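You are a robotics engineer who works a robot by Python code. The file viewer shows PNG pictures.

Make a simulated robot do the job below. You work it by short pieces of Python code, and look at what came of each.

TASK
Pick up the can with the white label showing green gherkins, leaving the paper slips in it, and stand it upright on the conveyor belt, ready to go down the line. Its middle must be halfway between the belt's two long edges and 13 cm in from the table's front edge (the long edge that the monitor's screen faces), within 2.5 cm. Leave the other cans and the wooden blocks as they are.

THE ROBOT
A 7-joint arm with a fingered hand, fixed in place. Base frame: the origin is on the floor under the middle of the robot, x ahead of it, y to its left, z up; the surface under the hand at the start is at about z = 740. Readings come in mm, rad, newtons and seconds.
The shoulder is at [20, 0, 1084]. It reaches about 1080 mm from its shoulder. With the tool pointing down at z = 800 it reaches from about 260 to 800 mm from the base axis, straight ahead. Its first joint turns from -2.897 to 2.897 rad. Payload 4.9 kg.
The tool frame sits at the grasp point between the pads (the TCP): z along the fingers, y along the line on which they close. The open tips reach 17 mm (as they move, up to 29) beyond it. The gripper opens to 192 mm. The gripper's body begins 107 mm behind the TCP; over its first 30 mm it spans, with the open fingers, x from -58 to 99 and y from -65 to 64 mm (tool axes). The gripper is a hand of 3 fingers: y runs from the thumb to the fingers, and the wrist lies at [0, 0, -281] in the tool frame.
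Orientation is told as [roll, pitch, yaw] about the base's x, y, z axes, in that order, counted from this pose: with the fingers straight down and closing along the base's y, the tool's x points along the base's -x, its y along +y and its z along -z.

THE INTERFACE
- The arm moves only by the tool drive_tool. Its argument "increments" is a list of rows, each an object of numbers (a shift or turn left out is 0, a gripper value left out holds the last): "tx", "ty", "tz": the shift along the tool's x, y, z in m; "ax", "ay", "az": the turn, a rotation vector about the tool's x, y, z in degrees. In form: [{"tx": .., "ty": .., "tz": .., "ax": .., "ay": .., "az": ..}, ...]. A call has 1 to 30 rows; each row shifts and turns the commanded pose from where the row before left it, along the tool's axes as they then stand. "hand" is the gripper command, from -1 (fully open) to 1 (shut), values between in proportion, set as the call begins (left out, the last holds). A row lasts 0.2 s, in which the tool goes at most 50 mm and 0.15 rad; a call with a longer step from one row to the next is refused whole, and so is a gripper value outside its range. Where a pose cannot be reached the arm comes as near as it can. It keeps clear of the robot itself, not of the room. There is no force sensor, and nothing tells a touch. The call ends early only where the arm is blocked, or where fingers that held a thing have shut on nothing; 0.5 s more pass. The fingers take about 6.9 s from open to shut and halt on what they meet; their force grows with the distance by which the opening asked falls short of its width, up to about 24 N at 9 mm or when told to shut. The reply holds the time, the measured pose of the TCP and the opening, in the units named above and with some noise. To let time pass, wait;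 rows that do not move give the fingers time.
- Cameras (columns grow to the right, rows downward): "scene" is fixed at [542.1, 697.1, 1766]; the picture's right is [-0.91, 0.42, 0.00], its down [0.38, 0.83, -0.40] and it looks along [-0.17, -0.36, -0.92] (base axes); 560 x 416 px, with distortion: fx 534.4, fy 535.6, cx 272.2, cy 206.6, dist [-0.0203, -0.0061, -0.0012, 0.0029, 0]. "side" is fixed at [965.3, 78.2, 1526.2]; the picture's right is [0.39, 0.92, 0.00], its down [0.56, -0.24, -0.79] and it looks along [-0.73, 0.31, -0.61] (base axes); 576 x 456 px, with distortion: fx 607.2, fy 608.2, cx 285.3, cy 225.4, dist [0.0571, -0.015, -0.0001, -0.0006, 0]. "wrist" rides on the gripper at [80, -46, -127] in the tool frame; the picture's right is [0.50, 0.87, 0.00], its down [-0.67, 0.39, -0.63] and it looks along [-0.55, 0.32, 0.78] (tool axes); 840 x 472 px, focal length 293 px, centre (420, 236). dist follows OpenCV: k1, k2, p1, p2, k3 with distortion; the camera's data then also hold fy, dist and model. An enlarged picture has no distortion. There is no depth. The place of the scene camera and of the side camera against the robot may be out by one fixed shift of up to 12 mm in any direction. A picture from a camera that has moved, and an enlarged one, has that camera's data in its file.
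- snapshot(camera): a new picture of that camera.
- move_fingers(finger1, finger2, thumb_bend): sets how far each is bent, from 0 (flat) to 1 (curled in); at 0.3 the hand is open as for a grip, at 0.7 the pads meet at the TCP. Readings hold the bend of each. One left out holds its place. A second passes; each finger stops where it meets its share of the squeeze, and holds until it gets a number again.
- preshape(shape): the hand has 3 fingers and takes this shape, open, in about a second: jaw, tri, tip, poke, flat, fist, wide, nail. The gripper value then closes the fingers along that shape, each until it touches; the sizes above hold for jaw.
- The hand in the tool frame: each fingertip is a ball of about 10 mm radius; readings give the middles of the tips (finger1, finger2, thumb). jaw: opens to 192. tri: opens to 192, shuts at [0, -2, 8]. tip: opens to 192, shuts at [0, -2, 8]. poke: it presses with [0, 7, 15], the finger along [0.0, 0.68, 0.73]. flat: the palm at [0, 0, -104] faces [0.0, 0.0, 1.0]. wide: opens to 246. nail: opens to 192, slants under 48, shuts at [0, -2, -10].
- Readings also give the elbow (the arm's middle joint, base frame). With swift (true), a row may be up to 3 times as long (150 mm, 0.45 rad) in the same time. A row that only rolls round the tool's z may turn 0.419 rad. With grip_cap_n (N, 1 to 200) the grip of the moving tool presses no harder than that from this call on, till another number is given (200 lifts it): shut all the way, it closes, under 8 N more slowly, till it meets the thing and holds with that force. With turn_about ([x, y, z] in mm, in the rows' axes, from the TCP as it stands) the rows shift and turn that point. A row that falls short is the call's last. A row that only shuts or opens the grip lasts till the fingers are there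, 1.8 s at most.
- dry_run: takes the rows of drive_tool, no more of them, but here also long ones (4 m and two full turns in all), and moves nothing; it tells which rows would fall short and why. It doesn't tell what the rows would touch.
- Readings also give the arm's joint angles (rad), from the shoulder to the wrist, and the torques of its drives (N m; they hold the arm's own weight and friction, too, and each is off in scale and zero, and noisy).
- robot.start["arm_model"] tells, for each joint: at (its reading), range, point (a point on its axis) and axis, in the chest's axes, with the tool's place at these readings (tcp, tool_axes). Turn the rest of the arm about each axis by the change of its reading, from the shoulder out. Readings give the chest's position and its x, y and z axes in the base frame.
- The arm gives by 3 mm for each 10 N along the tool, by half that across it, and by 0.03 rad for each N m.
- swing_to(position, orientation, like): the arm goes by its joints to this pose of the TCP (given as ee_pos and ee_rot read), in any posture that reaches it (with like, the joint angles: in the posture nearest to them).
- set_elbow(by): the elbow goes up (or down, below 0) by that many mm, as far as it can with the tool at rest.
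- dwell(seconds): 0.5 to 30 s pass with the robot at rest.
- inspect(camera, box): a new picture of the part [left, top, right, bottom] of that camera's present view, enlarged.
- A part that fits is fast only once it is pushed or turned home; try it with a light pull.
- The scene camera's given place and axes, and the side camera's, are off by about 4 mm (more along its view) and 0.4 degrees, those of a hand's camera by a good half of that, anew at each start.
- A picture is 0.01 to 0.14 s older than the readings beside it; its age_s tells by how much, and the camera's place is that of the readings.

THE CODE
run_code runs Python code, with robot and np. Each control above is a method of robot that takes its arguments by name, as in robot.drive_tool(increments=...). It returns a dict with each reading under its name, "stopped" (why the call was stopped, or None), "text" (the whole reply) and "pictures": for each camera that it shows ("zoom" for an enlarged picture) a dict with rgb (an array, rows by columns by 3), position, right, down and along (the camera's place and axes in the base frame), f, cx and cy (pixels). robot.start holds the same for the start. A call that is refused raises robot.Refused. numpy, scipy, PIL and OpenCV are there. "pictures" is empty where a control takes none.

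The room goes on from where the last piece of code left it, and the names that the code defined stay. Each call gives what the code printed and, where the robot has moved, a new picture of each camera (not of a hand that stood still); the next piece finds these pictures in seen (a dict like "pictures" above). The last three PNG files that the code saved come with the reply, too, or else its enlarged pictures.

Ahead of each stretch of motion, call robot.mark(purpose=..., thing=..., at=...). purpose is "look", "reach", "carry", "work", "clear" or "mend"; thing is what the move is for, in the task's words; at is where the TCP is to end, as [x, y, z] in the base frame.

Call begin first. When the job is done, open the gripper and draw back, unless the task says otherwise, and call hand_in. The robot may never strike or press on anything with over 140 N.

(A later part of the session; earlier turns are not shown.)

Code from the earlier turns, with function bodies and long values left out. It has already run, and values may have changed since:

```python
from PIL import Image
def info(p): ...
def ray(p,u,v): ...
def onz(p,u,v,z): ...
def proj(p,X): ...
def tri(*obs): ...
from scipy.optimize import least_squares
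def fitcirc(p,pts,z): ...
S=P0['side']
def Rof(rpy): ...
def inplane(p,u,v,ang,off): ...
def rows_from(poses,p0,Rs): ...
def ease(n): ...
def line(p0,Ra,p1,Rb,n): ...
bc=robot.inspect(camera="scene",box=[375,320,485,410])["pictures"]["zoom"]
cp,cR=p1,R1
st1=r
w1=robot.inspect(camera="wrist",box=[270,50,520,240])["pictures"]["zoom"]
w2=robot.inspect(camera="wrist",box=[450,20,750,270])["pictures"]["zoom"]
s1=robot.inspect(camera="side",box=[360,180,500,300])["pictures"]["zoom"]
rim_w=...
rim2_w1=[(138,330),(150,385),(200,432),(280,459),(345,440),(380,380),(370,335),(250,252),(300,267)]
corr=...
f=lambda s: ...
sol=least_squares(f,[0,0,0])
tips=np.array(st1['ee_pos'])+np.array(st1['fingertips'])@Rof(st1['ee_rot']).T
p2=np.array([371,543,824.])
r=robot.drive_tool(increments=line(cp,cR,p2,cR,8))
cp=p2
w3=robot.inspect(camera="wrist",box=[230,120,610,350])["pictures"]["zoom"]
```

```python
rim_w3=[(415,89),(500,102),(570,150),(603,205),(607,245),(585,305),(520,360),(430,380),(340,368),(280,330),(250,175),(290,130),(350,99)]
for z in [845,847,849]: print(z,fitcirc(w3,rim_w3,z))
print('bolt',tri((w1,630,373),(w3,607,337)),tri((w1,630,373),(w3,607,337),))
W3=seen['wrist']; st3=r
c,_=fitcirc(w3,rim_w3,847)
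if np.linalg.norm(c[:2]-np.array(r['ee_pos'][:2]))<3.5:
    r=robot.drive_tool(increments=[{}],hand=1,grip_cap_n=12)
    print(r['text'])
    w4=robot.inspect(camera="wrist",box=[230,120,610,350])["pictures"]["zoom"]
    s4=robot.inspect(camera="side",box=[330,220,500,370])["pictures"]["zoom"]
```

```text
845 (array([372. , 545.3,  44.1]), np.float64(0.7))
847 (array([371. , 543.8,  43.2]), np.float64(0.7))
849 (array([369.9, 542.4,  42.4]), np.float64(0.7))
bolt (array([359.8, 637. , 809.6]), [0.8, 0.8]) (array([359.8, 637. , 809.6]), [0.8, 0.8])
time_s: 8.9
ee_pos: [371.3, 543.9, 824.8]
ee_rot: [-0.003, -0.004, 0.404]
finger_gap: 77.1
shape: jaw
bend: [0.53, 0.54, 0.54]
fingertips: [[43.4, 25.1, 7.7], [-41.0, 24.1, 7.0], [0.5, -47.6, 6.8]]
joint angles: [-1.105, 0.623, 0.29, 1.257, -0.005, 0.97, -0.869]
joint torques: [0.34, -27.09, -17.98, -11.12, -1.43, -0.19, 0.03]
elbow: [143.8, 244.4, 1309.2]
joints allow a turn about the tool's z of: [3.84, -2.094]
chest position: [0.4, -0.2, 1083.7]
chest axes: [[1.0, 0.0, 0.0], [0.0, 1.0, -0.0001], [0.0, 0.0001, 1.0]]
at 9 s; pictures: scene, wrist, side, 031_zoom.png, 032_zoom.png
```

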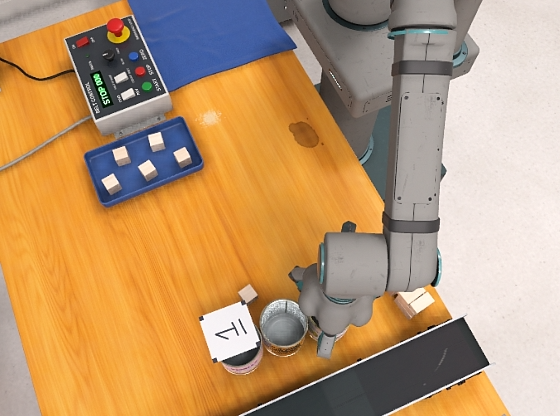

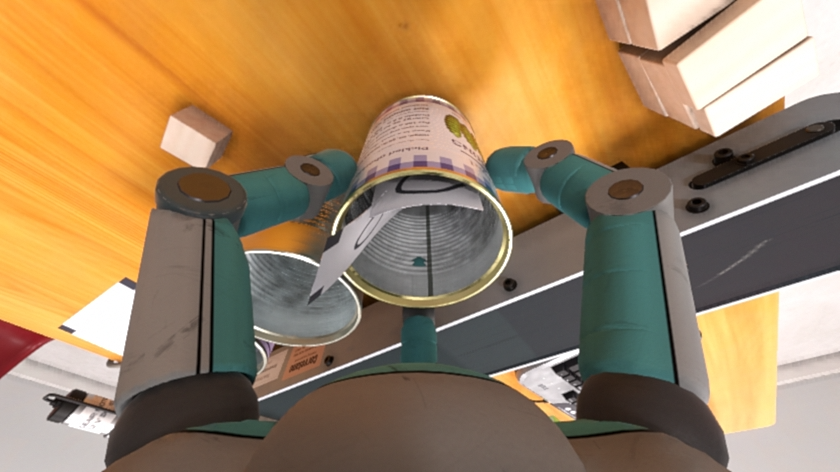

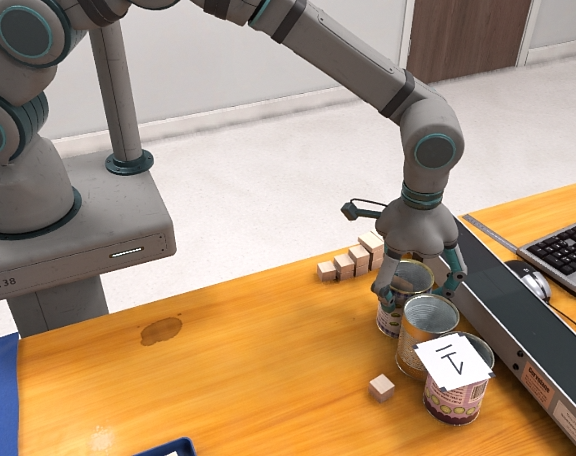

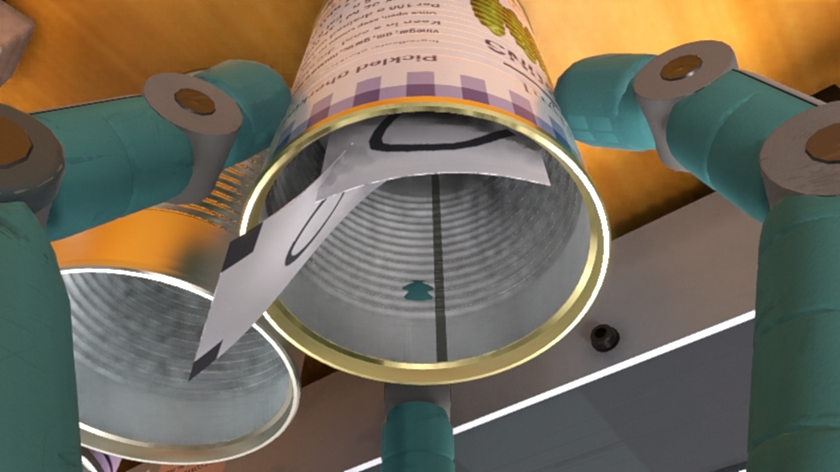

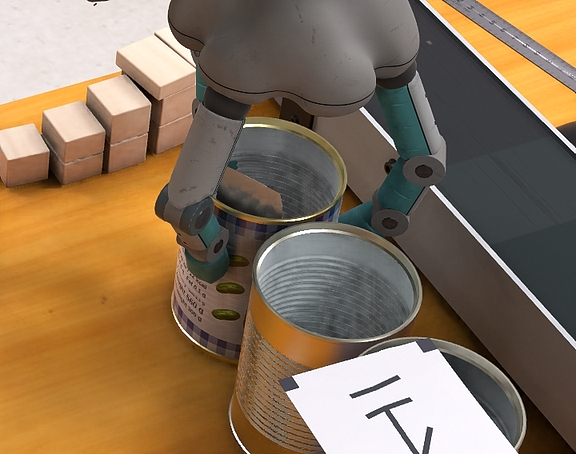

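```python
def bez(Ps,n):
    Ps=np.array(Ps,float);t=np.linspace(0,1,400)[:,None]
    B=(1-t)**3*Ps[0]+3*(1-t)**2*t*Ps[1]+3*(1-t)*t**2*Ps[2]+t**3*Ps[3]
    s=np.r_[0,np.cumsum(np.linalg.norm(np.diff(B,axis=0),axis=1))];s/=s[-1]
    return np.stack([np.interp(ease(n),s,B[:,k]) for k in range(3)],1)
p3=np.array([280,692,922.])
path=bez([cp,[352,545,940],[325,590,975],p3],18)
print(path.round(0))
assert all(q[2]>918 for q in path if q[1]>585)
robot.mark(purpose="carry",thing="can with the white label showing green gherkins",at=[280,692,903])
r=robot.drive_tool(increments=rows_from([(q,cR) for q in path],cp,cR))
print(r['text']);cp=p3;st5=r
w5=robot.inspect(camera="wrist",box=[200,60,640,330])["pictures"]["zoom"]
s5=robot.inspect(camera="side",box=[385,160,510,280])["pictures"]["zoom"]
c5=robot.inspect(camera="scene",box=[340,310,490,416])["pictures"]["zoom"]
```

```text
[[371. 543. 826.]
 [370. 543. 832.]
 [368. 544. 841.]
 [366. 545. 854.]
 [362. 547. 869.]
 [358. 550. 887.]
 [352. 556. 905.]
 [344. 566. 923.]
 [335. 581. 937.]
 [324. 599. 945.]
 [314. 618. 946.]
 [305. 637. 943.]
 [298. 653. 939.]
 [291. 667. 934.]
 [286. 678. 929.]
 [283. 686. 925.]
 [281. 690. 923.]
 [280. 692. 922.]]
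time_s: 12.8
ee_pos: [280.1, 691.5, 920.9]
ee_rot: [0.002, 0.003, 0.404]
finger_gap: 77.2
shape: jaw
bend: [0.53, 0.54, 0.54]
fingertips: [[43.4, 25.1, 7.7], [-41.0, 24.1, 7.0], [0.5, -47.6, 6.8]]
joint angles: [-1.302, 0.915, 0.082, 0.798, 0.002, 1.347, -0.674]
joint torques: [0.84, -32.52, -20.53, -11.98, -1.48, -0.21, 0.05]
elbow: [103.6, 305.5, 1260.8]
joints allow a turn about the tool's z of: [3.665, -2.269]
chest position: [0.4, -0.1, 1083.7]
chest axes: [[1.0, 0.0, 0.0], [0.0, 1.0, -0.0001], [0.0, 0.0001, 1.0]]
at 13 s; pictures: scene, wrist, side, 035_zoom.png, 036_zoom.png, 037_zoom.png
```

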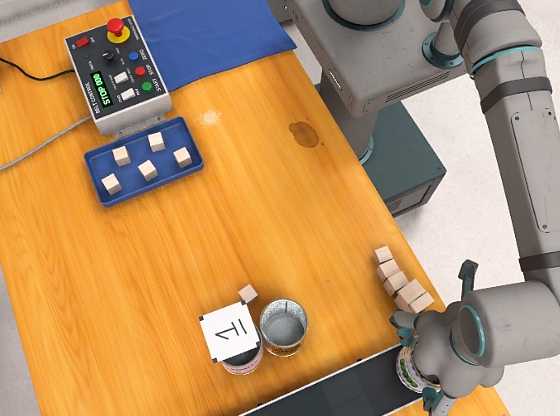

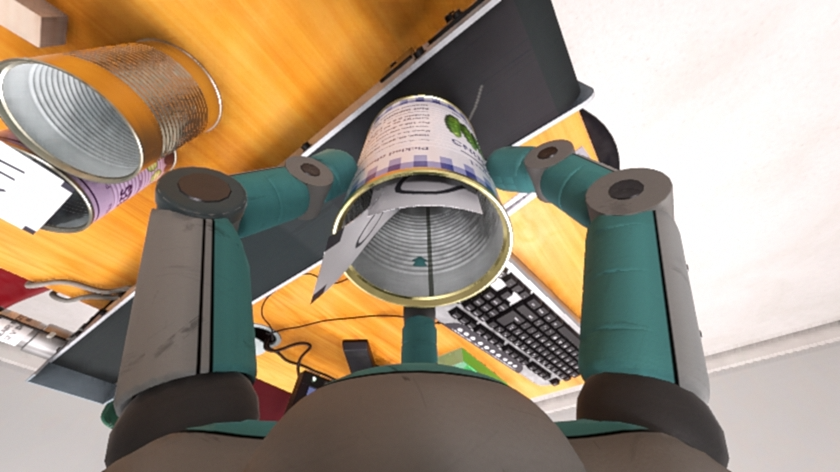

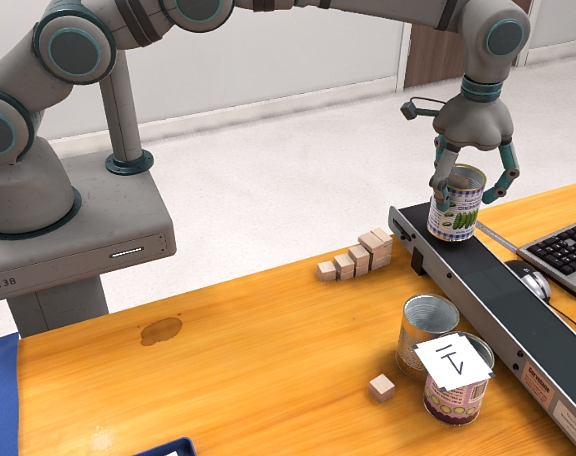

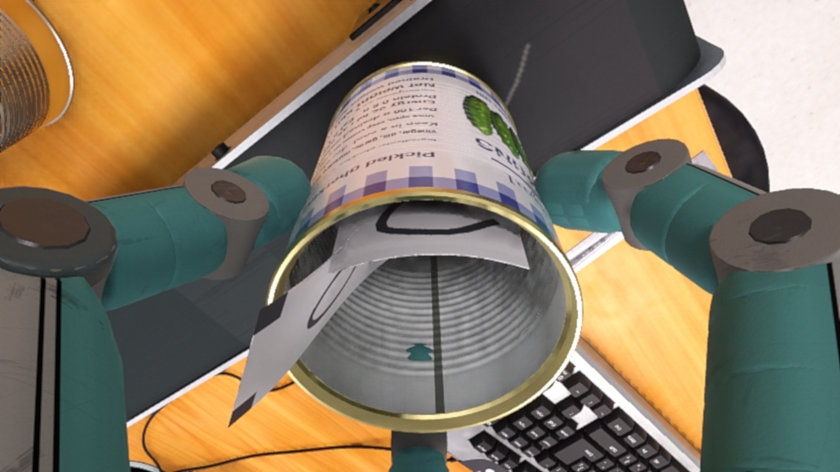

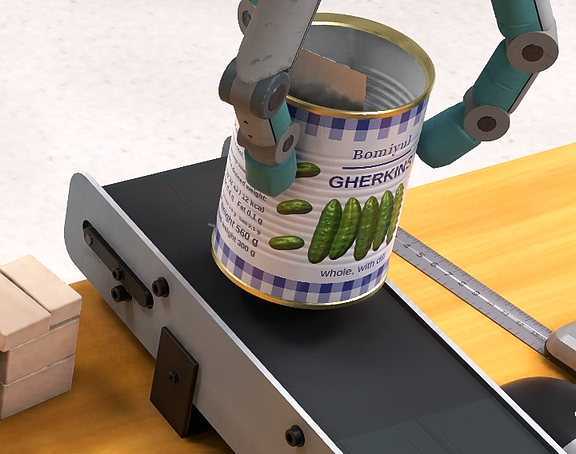

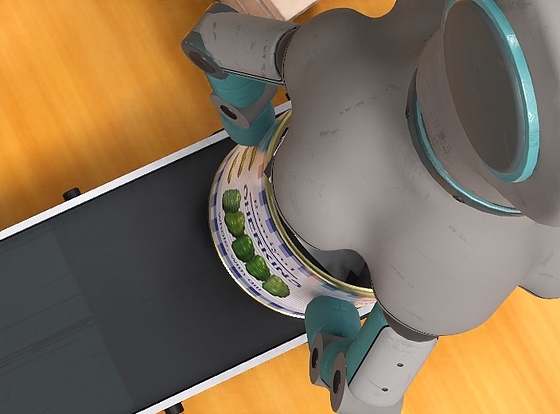

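```python
bot_s5=[(211,245),(218,268),(240,290),(275,305),(310,310),(350,305),(378,291)]
bot_c5=[(214,175),(208,210),(215,250),(240,287),(275,311),(300,318)]
for z in [832,836,840]: print(z,fitcirc(s5,bot_s5,z),fitcirc(c5,bot_c5,z))
def fitfix(p,pts,z,R=42.3):
    Q=np.array([onz(p,u,v,z)[:2] for u,v in pts]); c0=fitcirc(p,pts,z)[0][:2]
    r=least_squares(lambda a:np.linalg.norm(Q-a,axis=1)-R,c0); return r.x.round(1),np.abs(r.fun).max().round(1)
for z in [832,836,840]: print(z,fitfix(s5,bot_s5,z),fitfix(c5,bot_c5,z))
for z in [815,818,821]:
    print(z,'near',[onz(w5,*q,z)[:2].round(1) for q in [(425,2),(225,162)]],'far',[onz(w5,*q,z)[:2].round(1) for q in [(680,94),(590,146),(240,356),(130,421)]])
print('scratch end',[onz(w5,528,45,z).round(1) for z in (813,816,819)])
print('edge',onz(w5,699,92,737),onz(w5,728,172,737))
bot_w5=[(355,90),(385,70),(425,62),(465,70),(495,93)]
print('bottom wrist',[fitfix(w5,bot_w5,z) for z in (831,834,837)])
print('scene rails',[onz(c5,*q,820)[:2].round(1) for q in [(2,235),(220,135),(135,412),(300,340)]])
```

```text
832 (array([262.1, 707. ,  42. ]), np.float64(0.6)) (array([267. , 700.5,  42.9]), np.float64(0.2))
836 (array([266.1, 703.4,  41.8]), np.float64(0.6)) (array([268.2, 700.5,  42.7]), np.float64(0.2))
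840 (array([270.2, 699.8,  41.5]), np.float64(0.6)) (array([269.4, 700.5,  42.5]), np.float64(0.2))
832 (array([261.8, 707.3]), np.float64(0.7)) (array([267.8, 700.6]), np.float64(0.3))
836 (array([265.7, 703.9]), np.float64(0.7)) (array([268.7, 700.5]), np.float64(0.2))
840 (array([269.5, 700.5]), np.float64(0.8)) (array([269.7, 700.5]), np.float64(0.2))
815 near [array([243.3, 646.6]), array([359.5, 642.6])] far [array([174.1, 742.4]), array([216.1, 740.3]), array([454.3, 733.5]), array([567.7, 729.5])]
818 near [array([243. , 646.2]), array([357.8, 642.3])] far [array([174.8, 740.8]), array([216.2, 738.8]), array([451.3, 732. ]), array([563.3, 728.1])]
821 near [array([242.8, 645.8]), array([356.1, 642. ])] far [array([175.4, 739.2]), array([216.3, 737.2]), array([448.4, 730.5]), array([558.9, 726.6])]
scratch end [array([218.1, 685.4, 813. ]), array([218.2, 684.5, 816. ]), array([218.3, 683.7, 819. ])]
edge [147.95612128 789.26953147 737.        ] [149.07192741 850.59935004 737.        ]
bottom wrist [(array([279.9, 694.7]), np.float64(0.2)), (array([279.6, 694.2]), np.float64(0.3)), (array([279.2, 693.7]), np.float64(0.3))]
scene rails [array([392.4, 649.3]), array([278.9, 651.8]), array([373.6, 740.9]), array([291.6, 745.3])]
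at 13 s; pictures: none, as the robot has not moved
```

```python
p4=np.array([280,690.3,901.])
robot.mark(purpose="carry",thing="can with the white label showing green gherkins",at=p4.tolist())
r=robot.drive_tool(increments=line(cp,cR,p4,cR,5))
print(r['text']);cp=p4
w6=robot.inspect(camera="wrist",box=[200,60,640,330])["pictures"]["zoom"]
s6=robot.inspect(camera="side",box=[385,160,510,280])["pictures"]["zoom"]
c6=robot.inspect(camera="scene",box=[340,310,490,416])["pictures"]["zoom"]
```

```text
time_s: 14.4
ee_pos: [280.5, 690.0, 899.8]
ee_rot: [0.003, 0.002, 0.404]
finger_gap: 77.6
shape: jaw
bend: [0.53, 0.54, 0.54]
fingertips: [[43.0, 24.9, 7.0], [-41.0, 24.1, 7.0], [0.5, -47.6, 6.8]]
joint angles: [-1.302, 0.915, 0.103, 0.82, 0.003, 1.306, -0.674]
joint torques: [0.37, -31.87, -19.95, -12.61, -1.64, -0.21, 0.07]
elbow: [104.8, 306.6, 1255.6]
joints allow a turn about the tool's z of: [3.665, -2.269]
chest position: [0.4, -0.1, 1083.7]
chest axes: [[1.0, 0.0, 0.0], [0.0, 1.0, -0.0002], [0.0, 0.0002, 1.0]]
at 14 s; pictures: scene, wrist, side, 040_zoom.png, 041_zoom.png, 042_zoom.png
```

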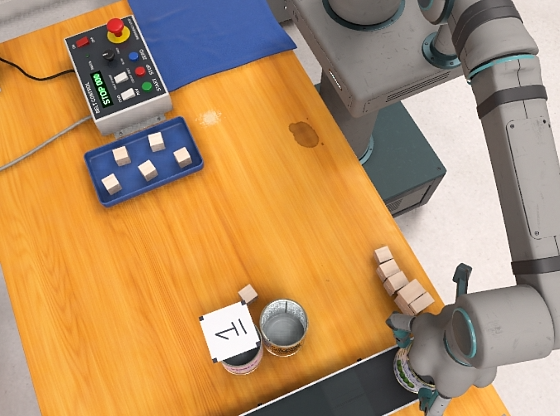

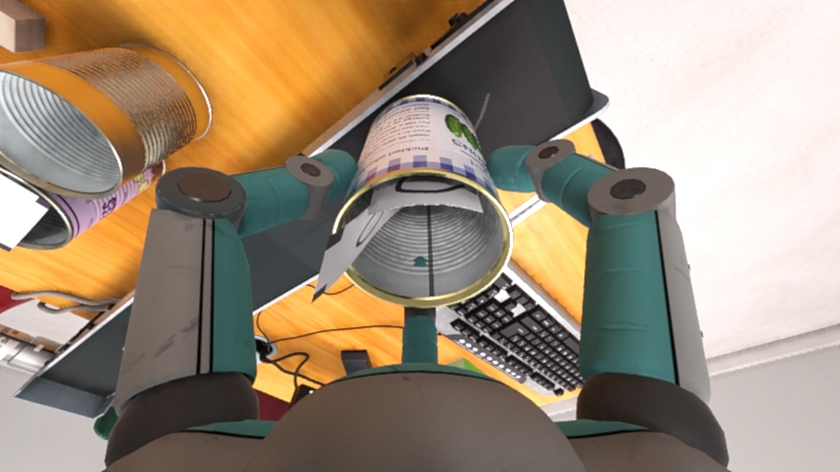

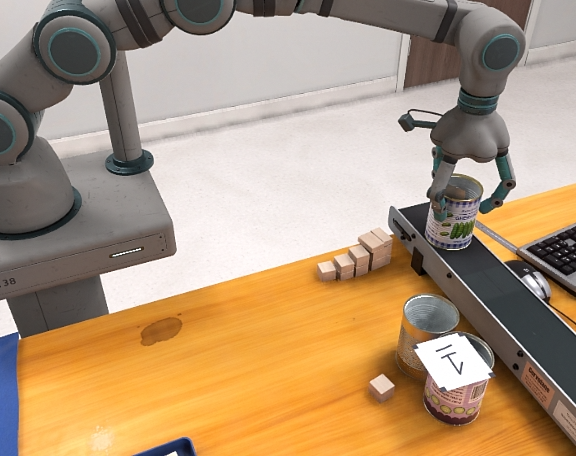

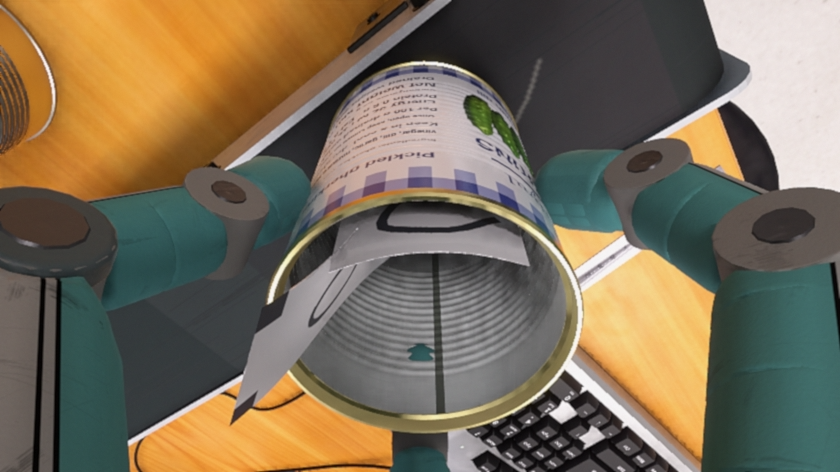

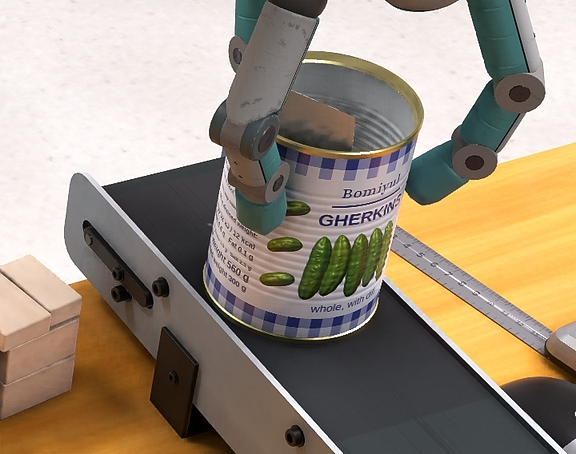

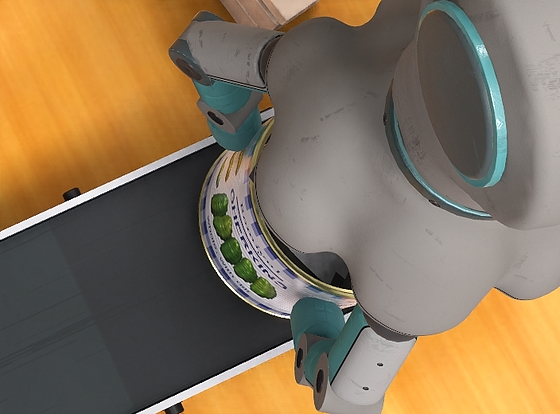

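```python
bot_s6=[(203,275),(210,298),(232,321),(266,337),(302,342),(342,337),(370,321)]
bot_c6=[(205,178),(198,212),(205,250),(230,287),(264,310),(290,317)]
best=None
for z in np.arange(814,828,1.):
    a,b=fitfix(s6,bot_s6,z)[0],fitfix(c6,bot_c6,z)[0]; e=np.linalg.norm(a-b)
    if best is None or e<best[0]: best=(e,z,a,b)
print(best)
if best[1]<=821:
    p5=np.array([280,690.3,1050.])
    robot.mark(purpose="clear",thing="can with the white label showing green gherkins",at=p5.tolist())
    r=robot.drive_tool(increments=[{}],hand=-0.35)
    print(r['finger_gap'],r['fingertips'])
    if r['finger_gap']>115:
        r=robot.drive_tool(increments=line(cp,cR,p5,cR,8)); cp=p5
    print(r['text'])
    w7=robot.inspect(camera="wrist",box=[270,20,570,220])["pictures"]["zoom"]
    s7=robot.inspect(camera="side",box=[385,160,510,280])["pictures"]["zoom"]
    c7=robot.inspect(camera="scene",box=[340,310,490,416])["pictures"]["zoom"]
```

```text
(np.float64(0.94339811320567), np.float64(821.0), array([269.8, 699.3]), array([269. , 698.8]))
127.6 [[64.1, 37.1, 7.5], [-64.4, 37.2, 7.5], [0.2, -74.3, 6.9]]
time_s: 17.5
ee_pos: [279.9, 690.7, 1050.2]
ee_rot: [0.003, 0.002, 0.404]
finger_gap: 128.3
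shape: jaw
bend: [0.43, 0.43, 0.44]
fingertips: [[64.1, 37.1, 7.5], [-64.4, 37.2, 7.5], [-0.1, -75.1, 7.5]]
joint angles: [-1.304, 0.974, -0.059, 0.59, 0.003, 1.637, -0.672]
joint torques: [0.46, -30.51, -18.85, -11.91, -1.48, -0.24, 0.16]
elbow: [102.4, 306.6, 1264.9]
joints allow a turn about the tool's z of: [3.665, -2.269]
chest position: [0.4, -0.2, 1083.7]
chest axes: [[1.0, 0.0, 0.0], [0.0, 1.0, -0.0001], [0.0, 0.0001, 1.0]]
at 18 s; pictures: scene, wrist, side, 046_zoom.png, 047_zoom.png, 048_zoom.png
```

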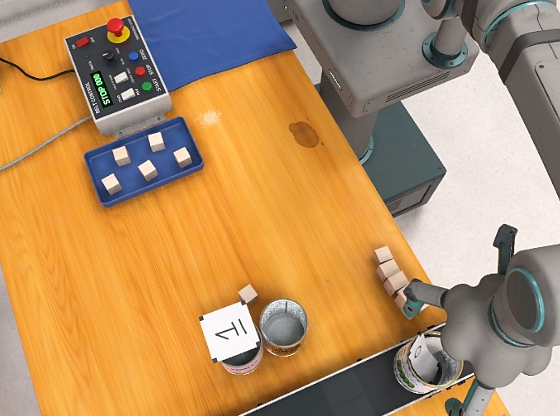

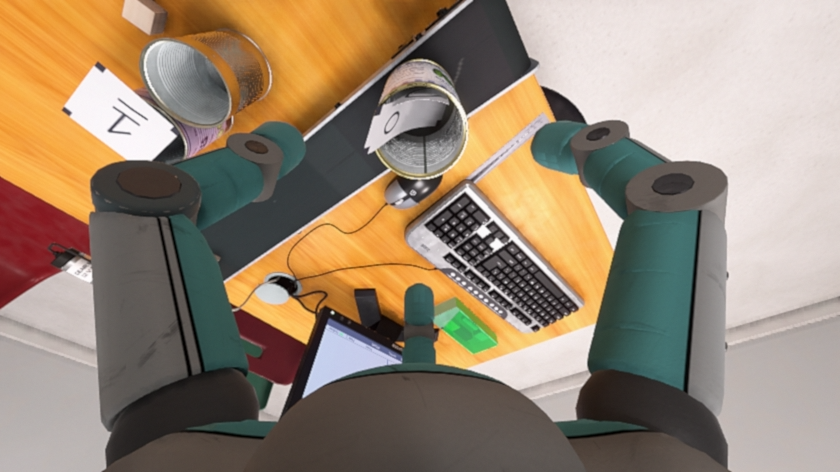

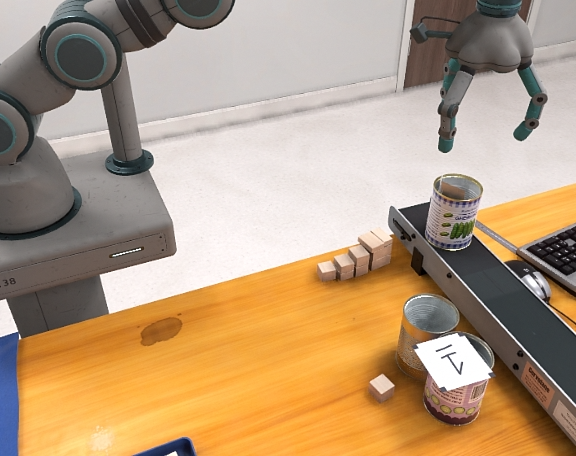

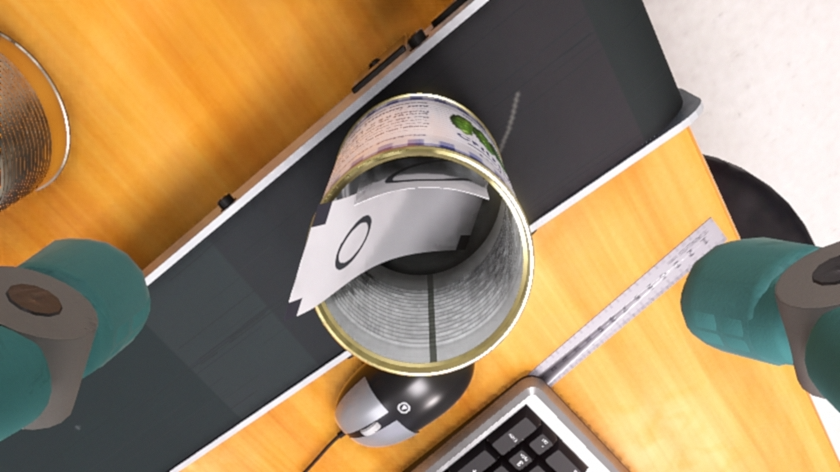

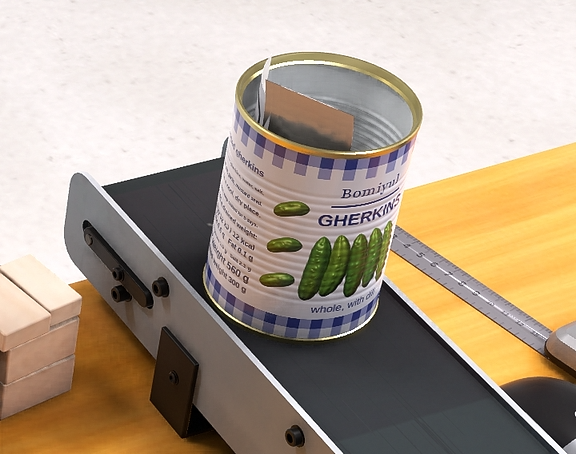

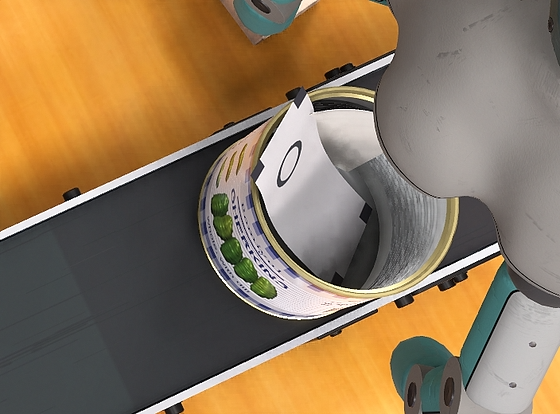

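```python
rs=[(234,95),(245,72),(290,54),(330,52),(380,65),(415,92),(424,115),(410,143),(350,159),(300,150),(255,128)]
rc=[(350,87),(320,92),(251,185),(262,235),(300,280),(355,297),(410,283),(448,247),(460,205)]
for z in [927,930,933]: print(z,fitcirc(s7,rs,z),fitcirc(c7,rc,z))
print('bottom',fitfix(s7,bot_s6,821),fitfix(c7,bot_c6,821))
a=np.concatenate([S['rgb'][210:440,300:520],seen['side']['rgb'][210:440,300:520]],1)
Image.fromarray(a).resize((a.shape[1]*2,a.shape[0]*2),Image.LANCZOS).save('cmp.png')
```

```text
927 (array([267.3, 702.2,  43.5]), np.float64(1.2)) (array([270.4, 699.2,  42.1]), np.float64(1.6))
930 (array([270.8, 699.1,  43.3]), np.float64(1.2)) (array([271.4, 699.2,  41.9]), np.float64(1.6))
933 (array([274.3, 696. ,  43. ]), np.float64(1.2)) (array([272.3, 699.2,  41.8]), np.float64(1.6))
bottom (array([269.8, 699.3]), np.float64(0.7)) (array([269. , 698.8]), np.float64(0.2))
at 18 s; pictures: cmp.png
```

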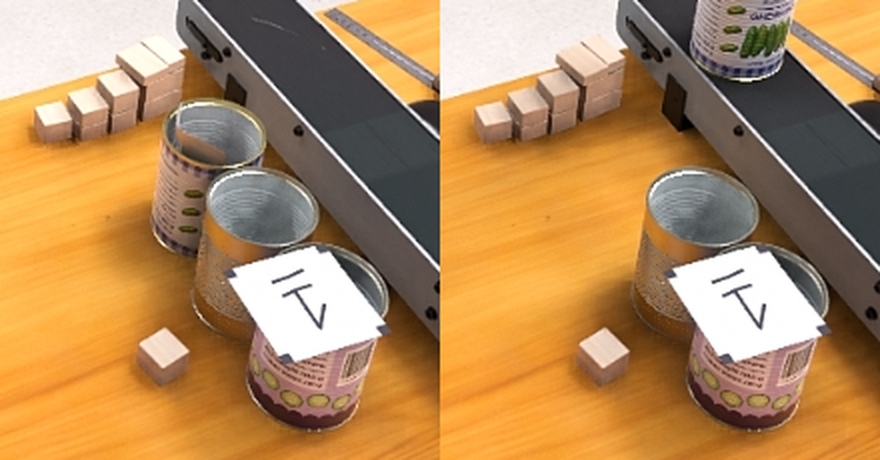

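Request:
hand_in()

```text
Handed in.
```

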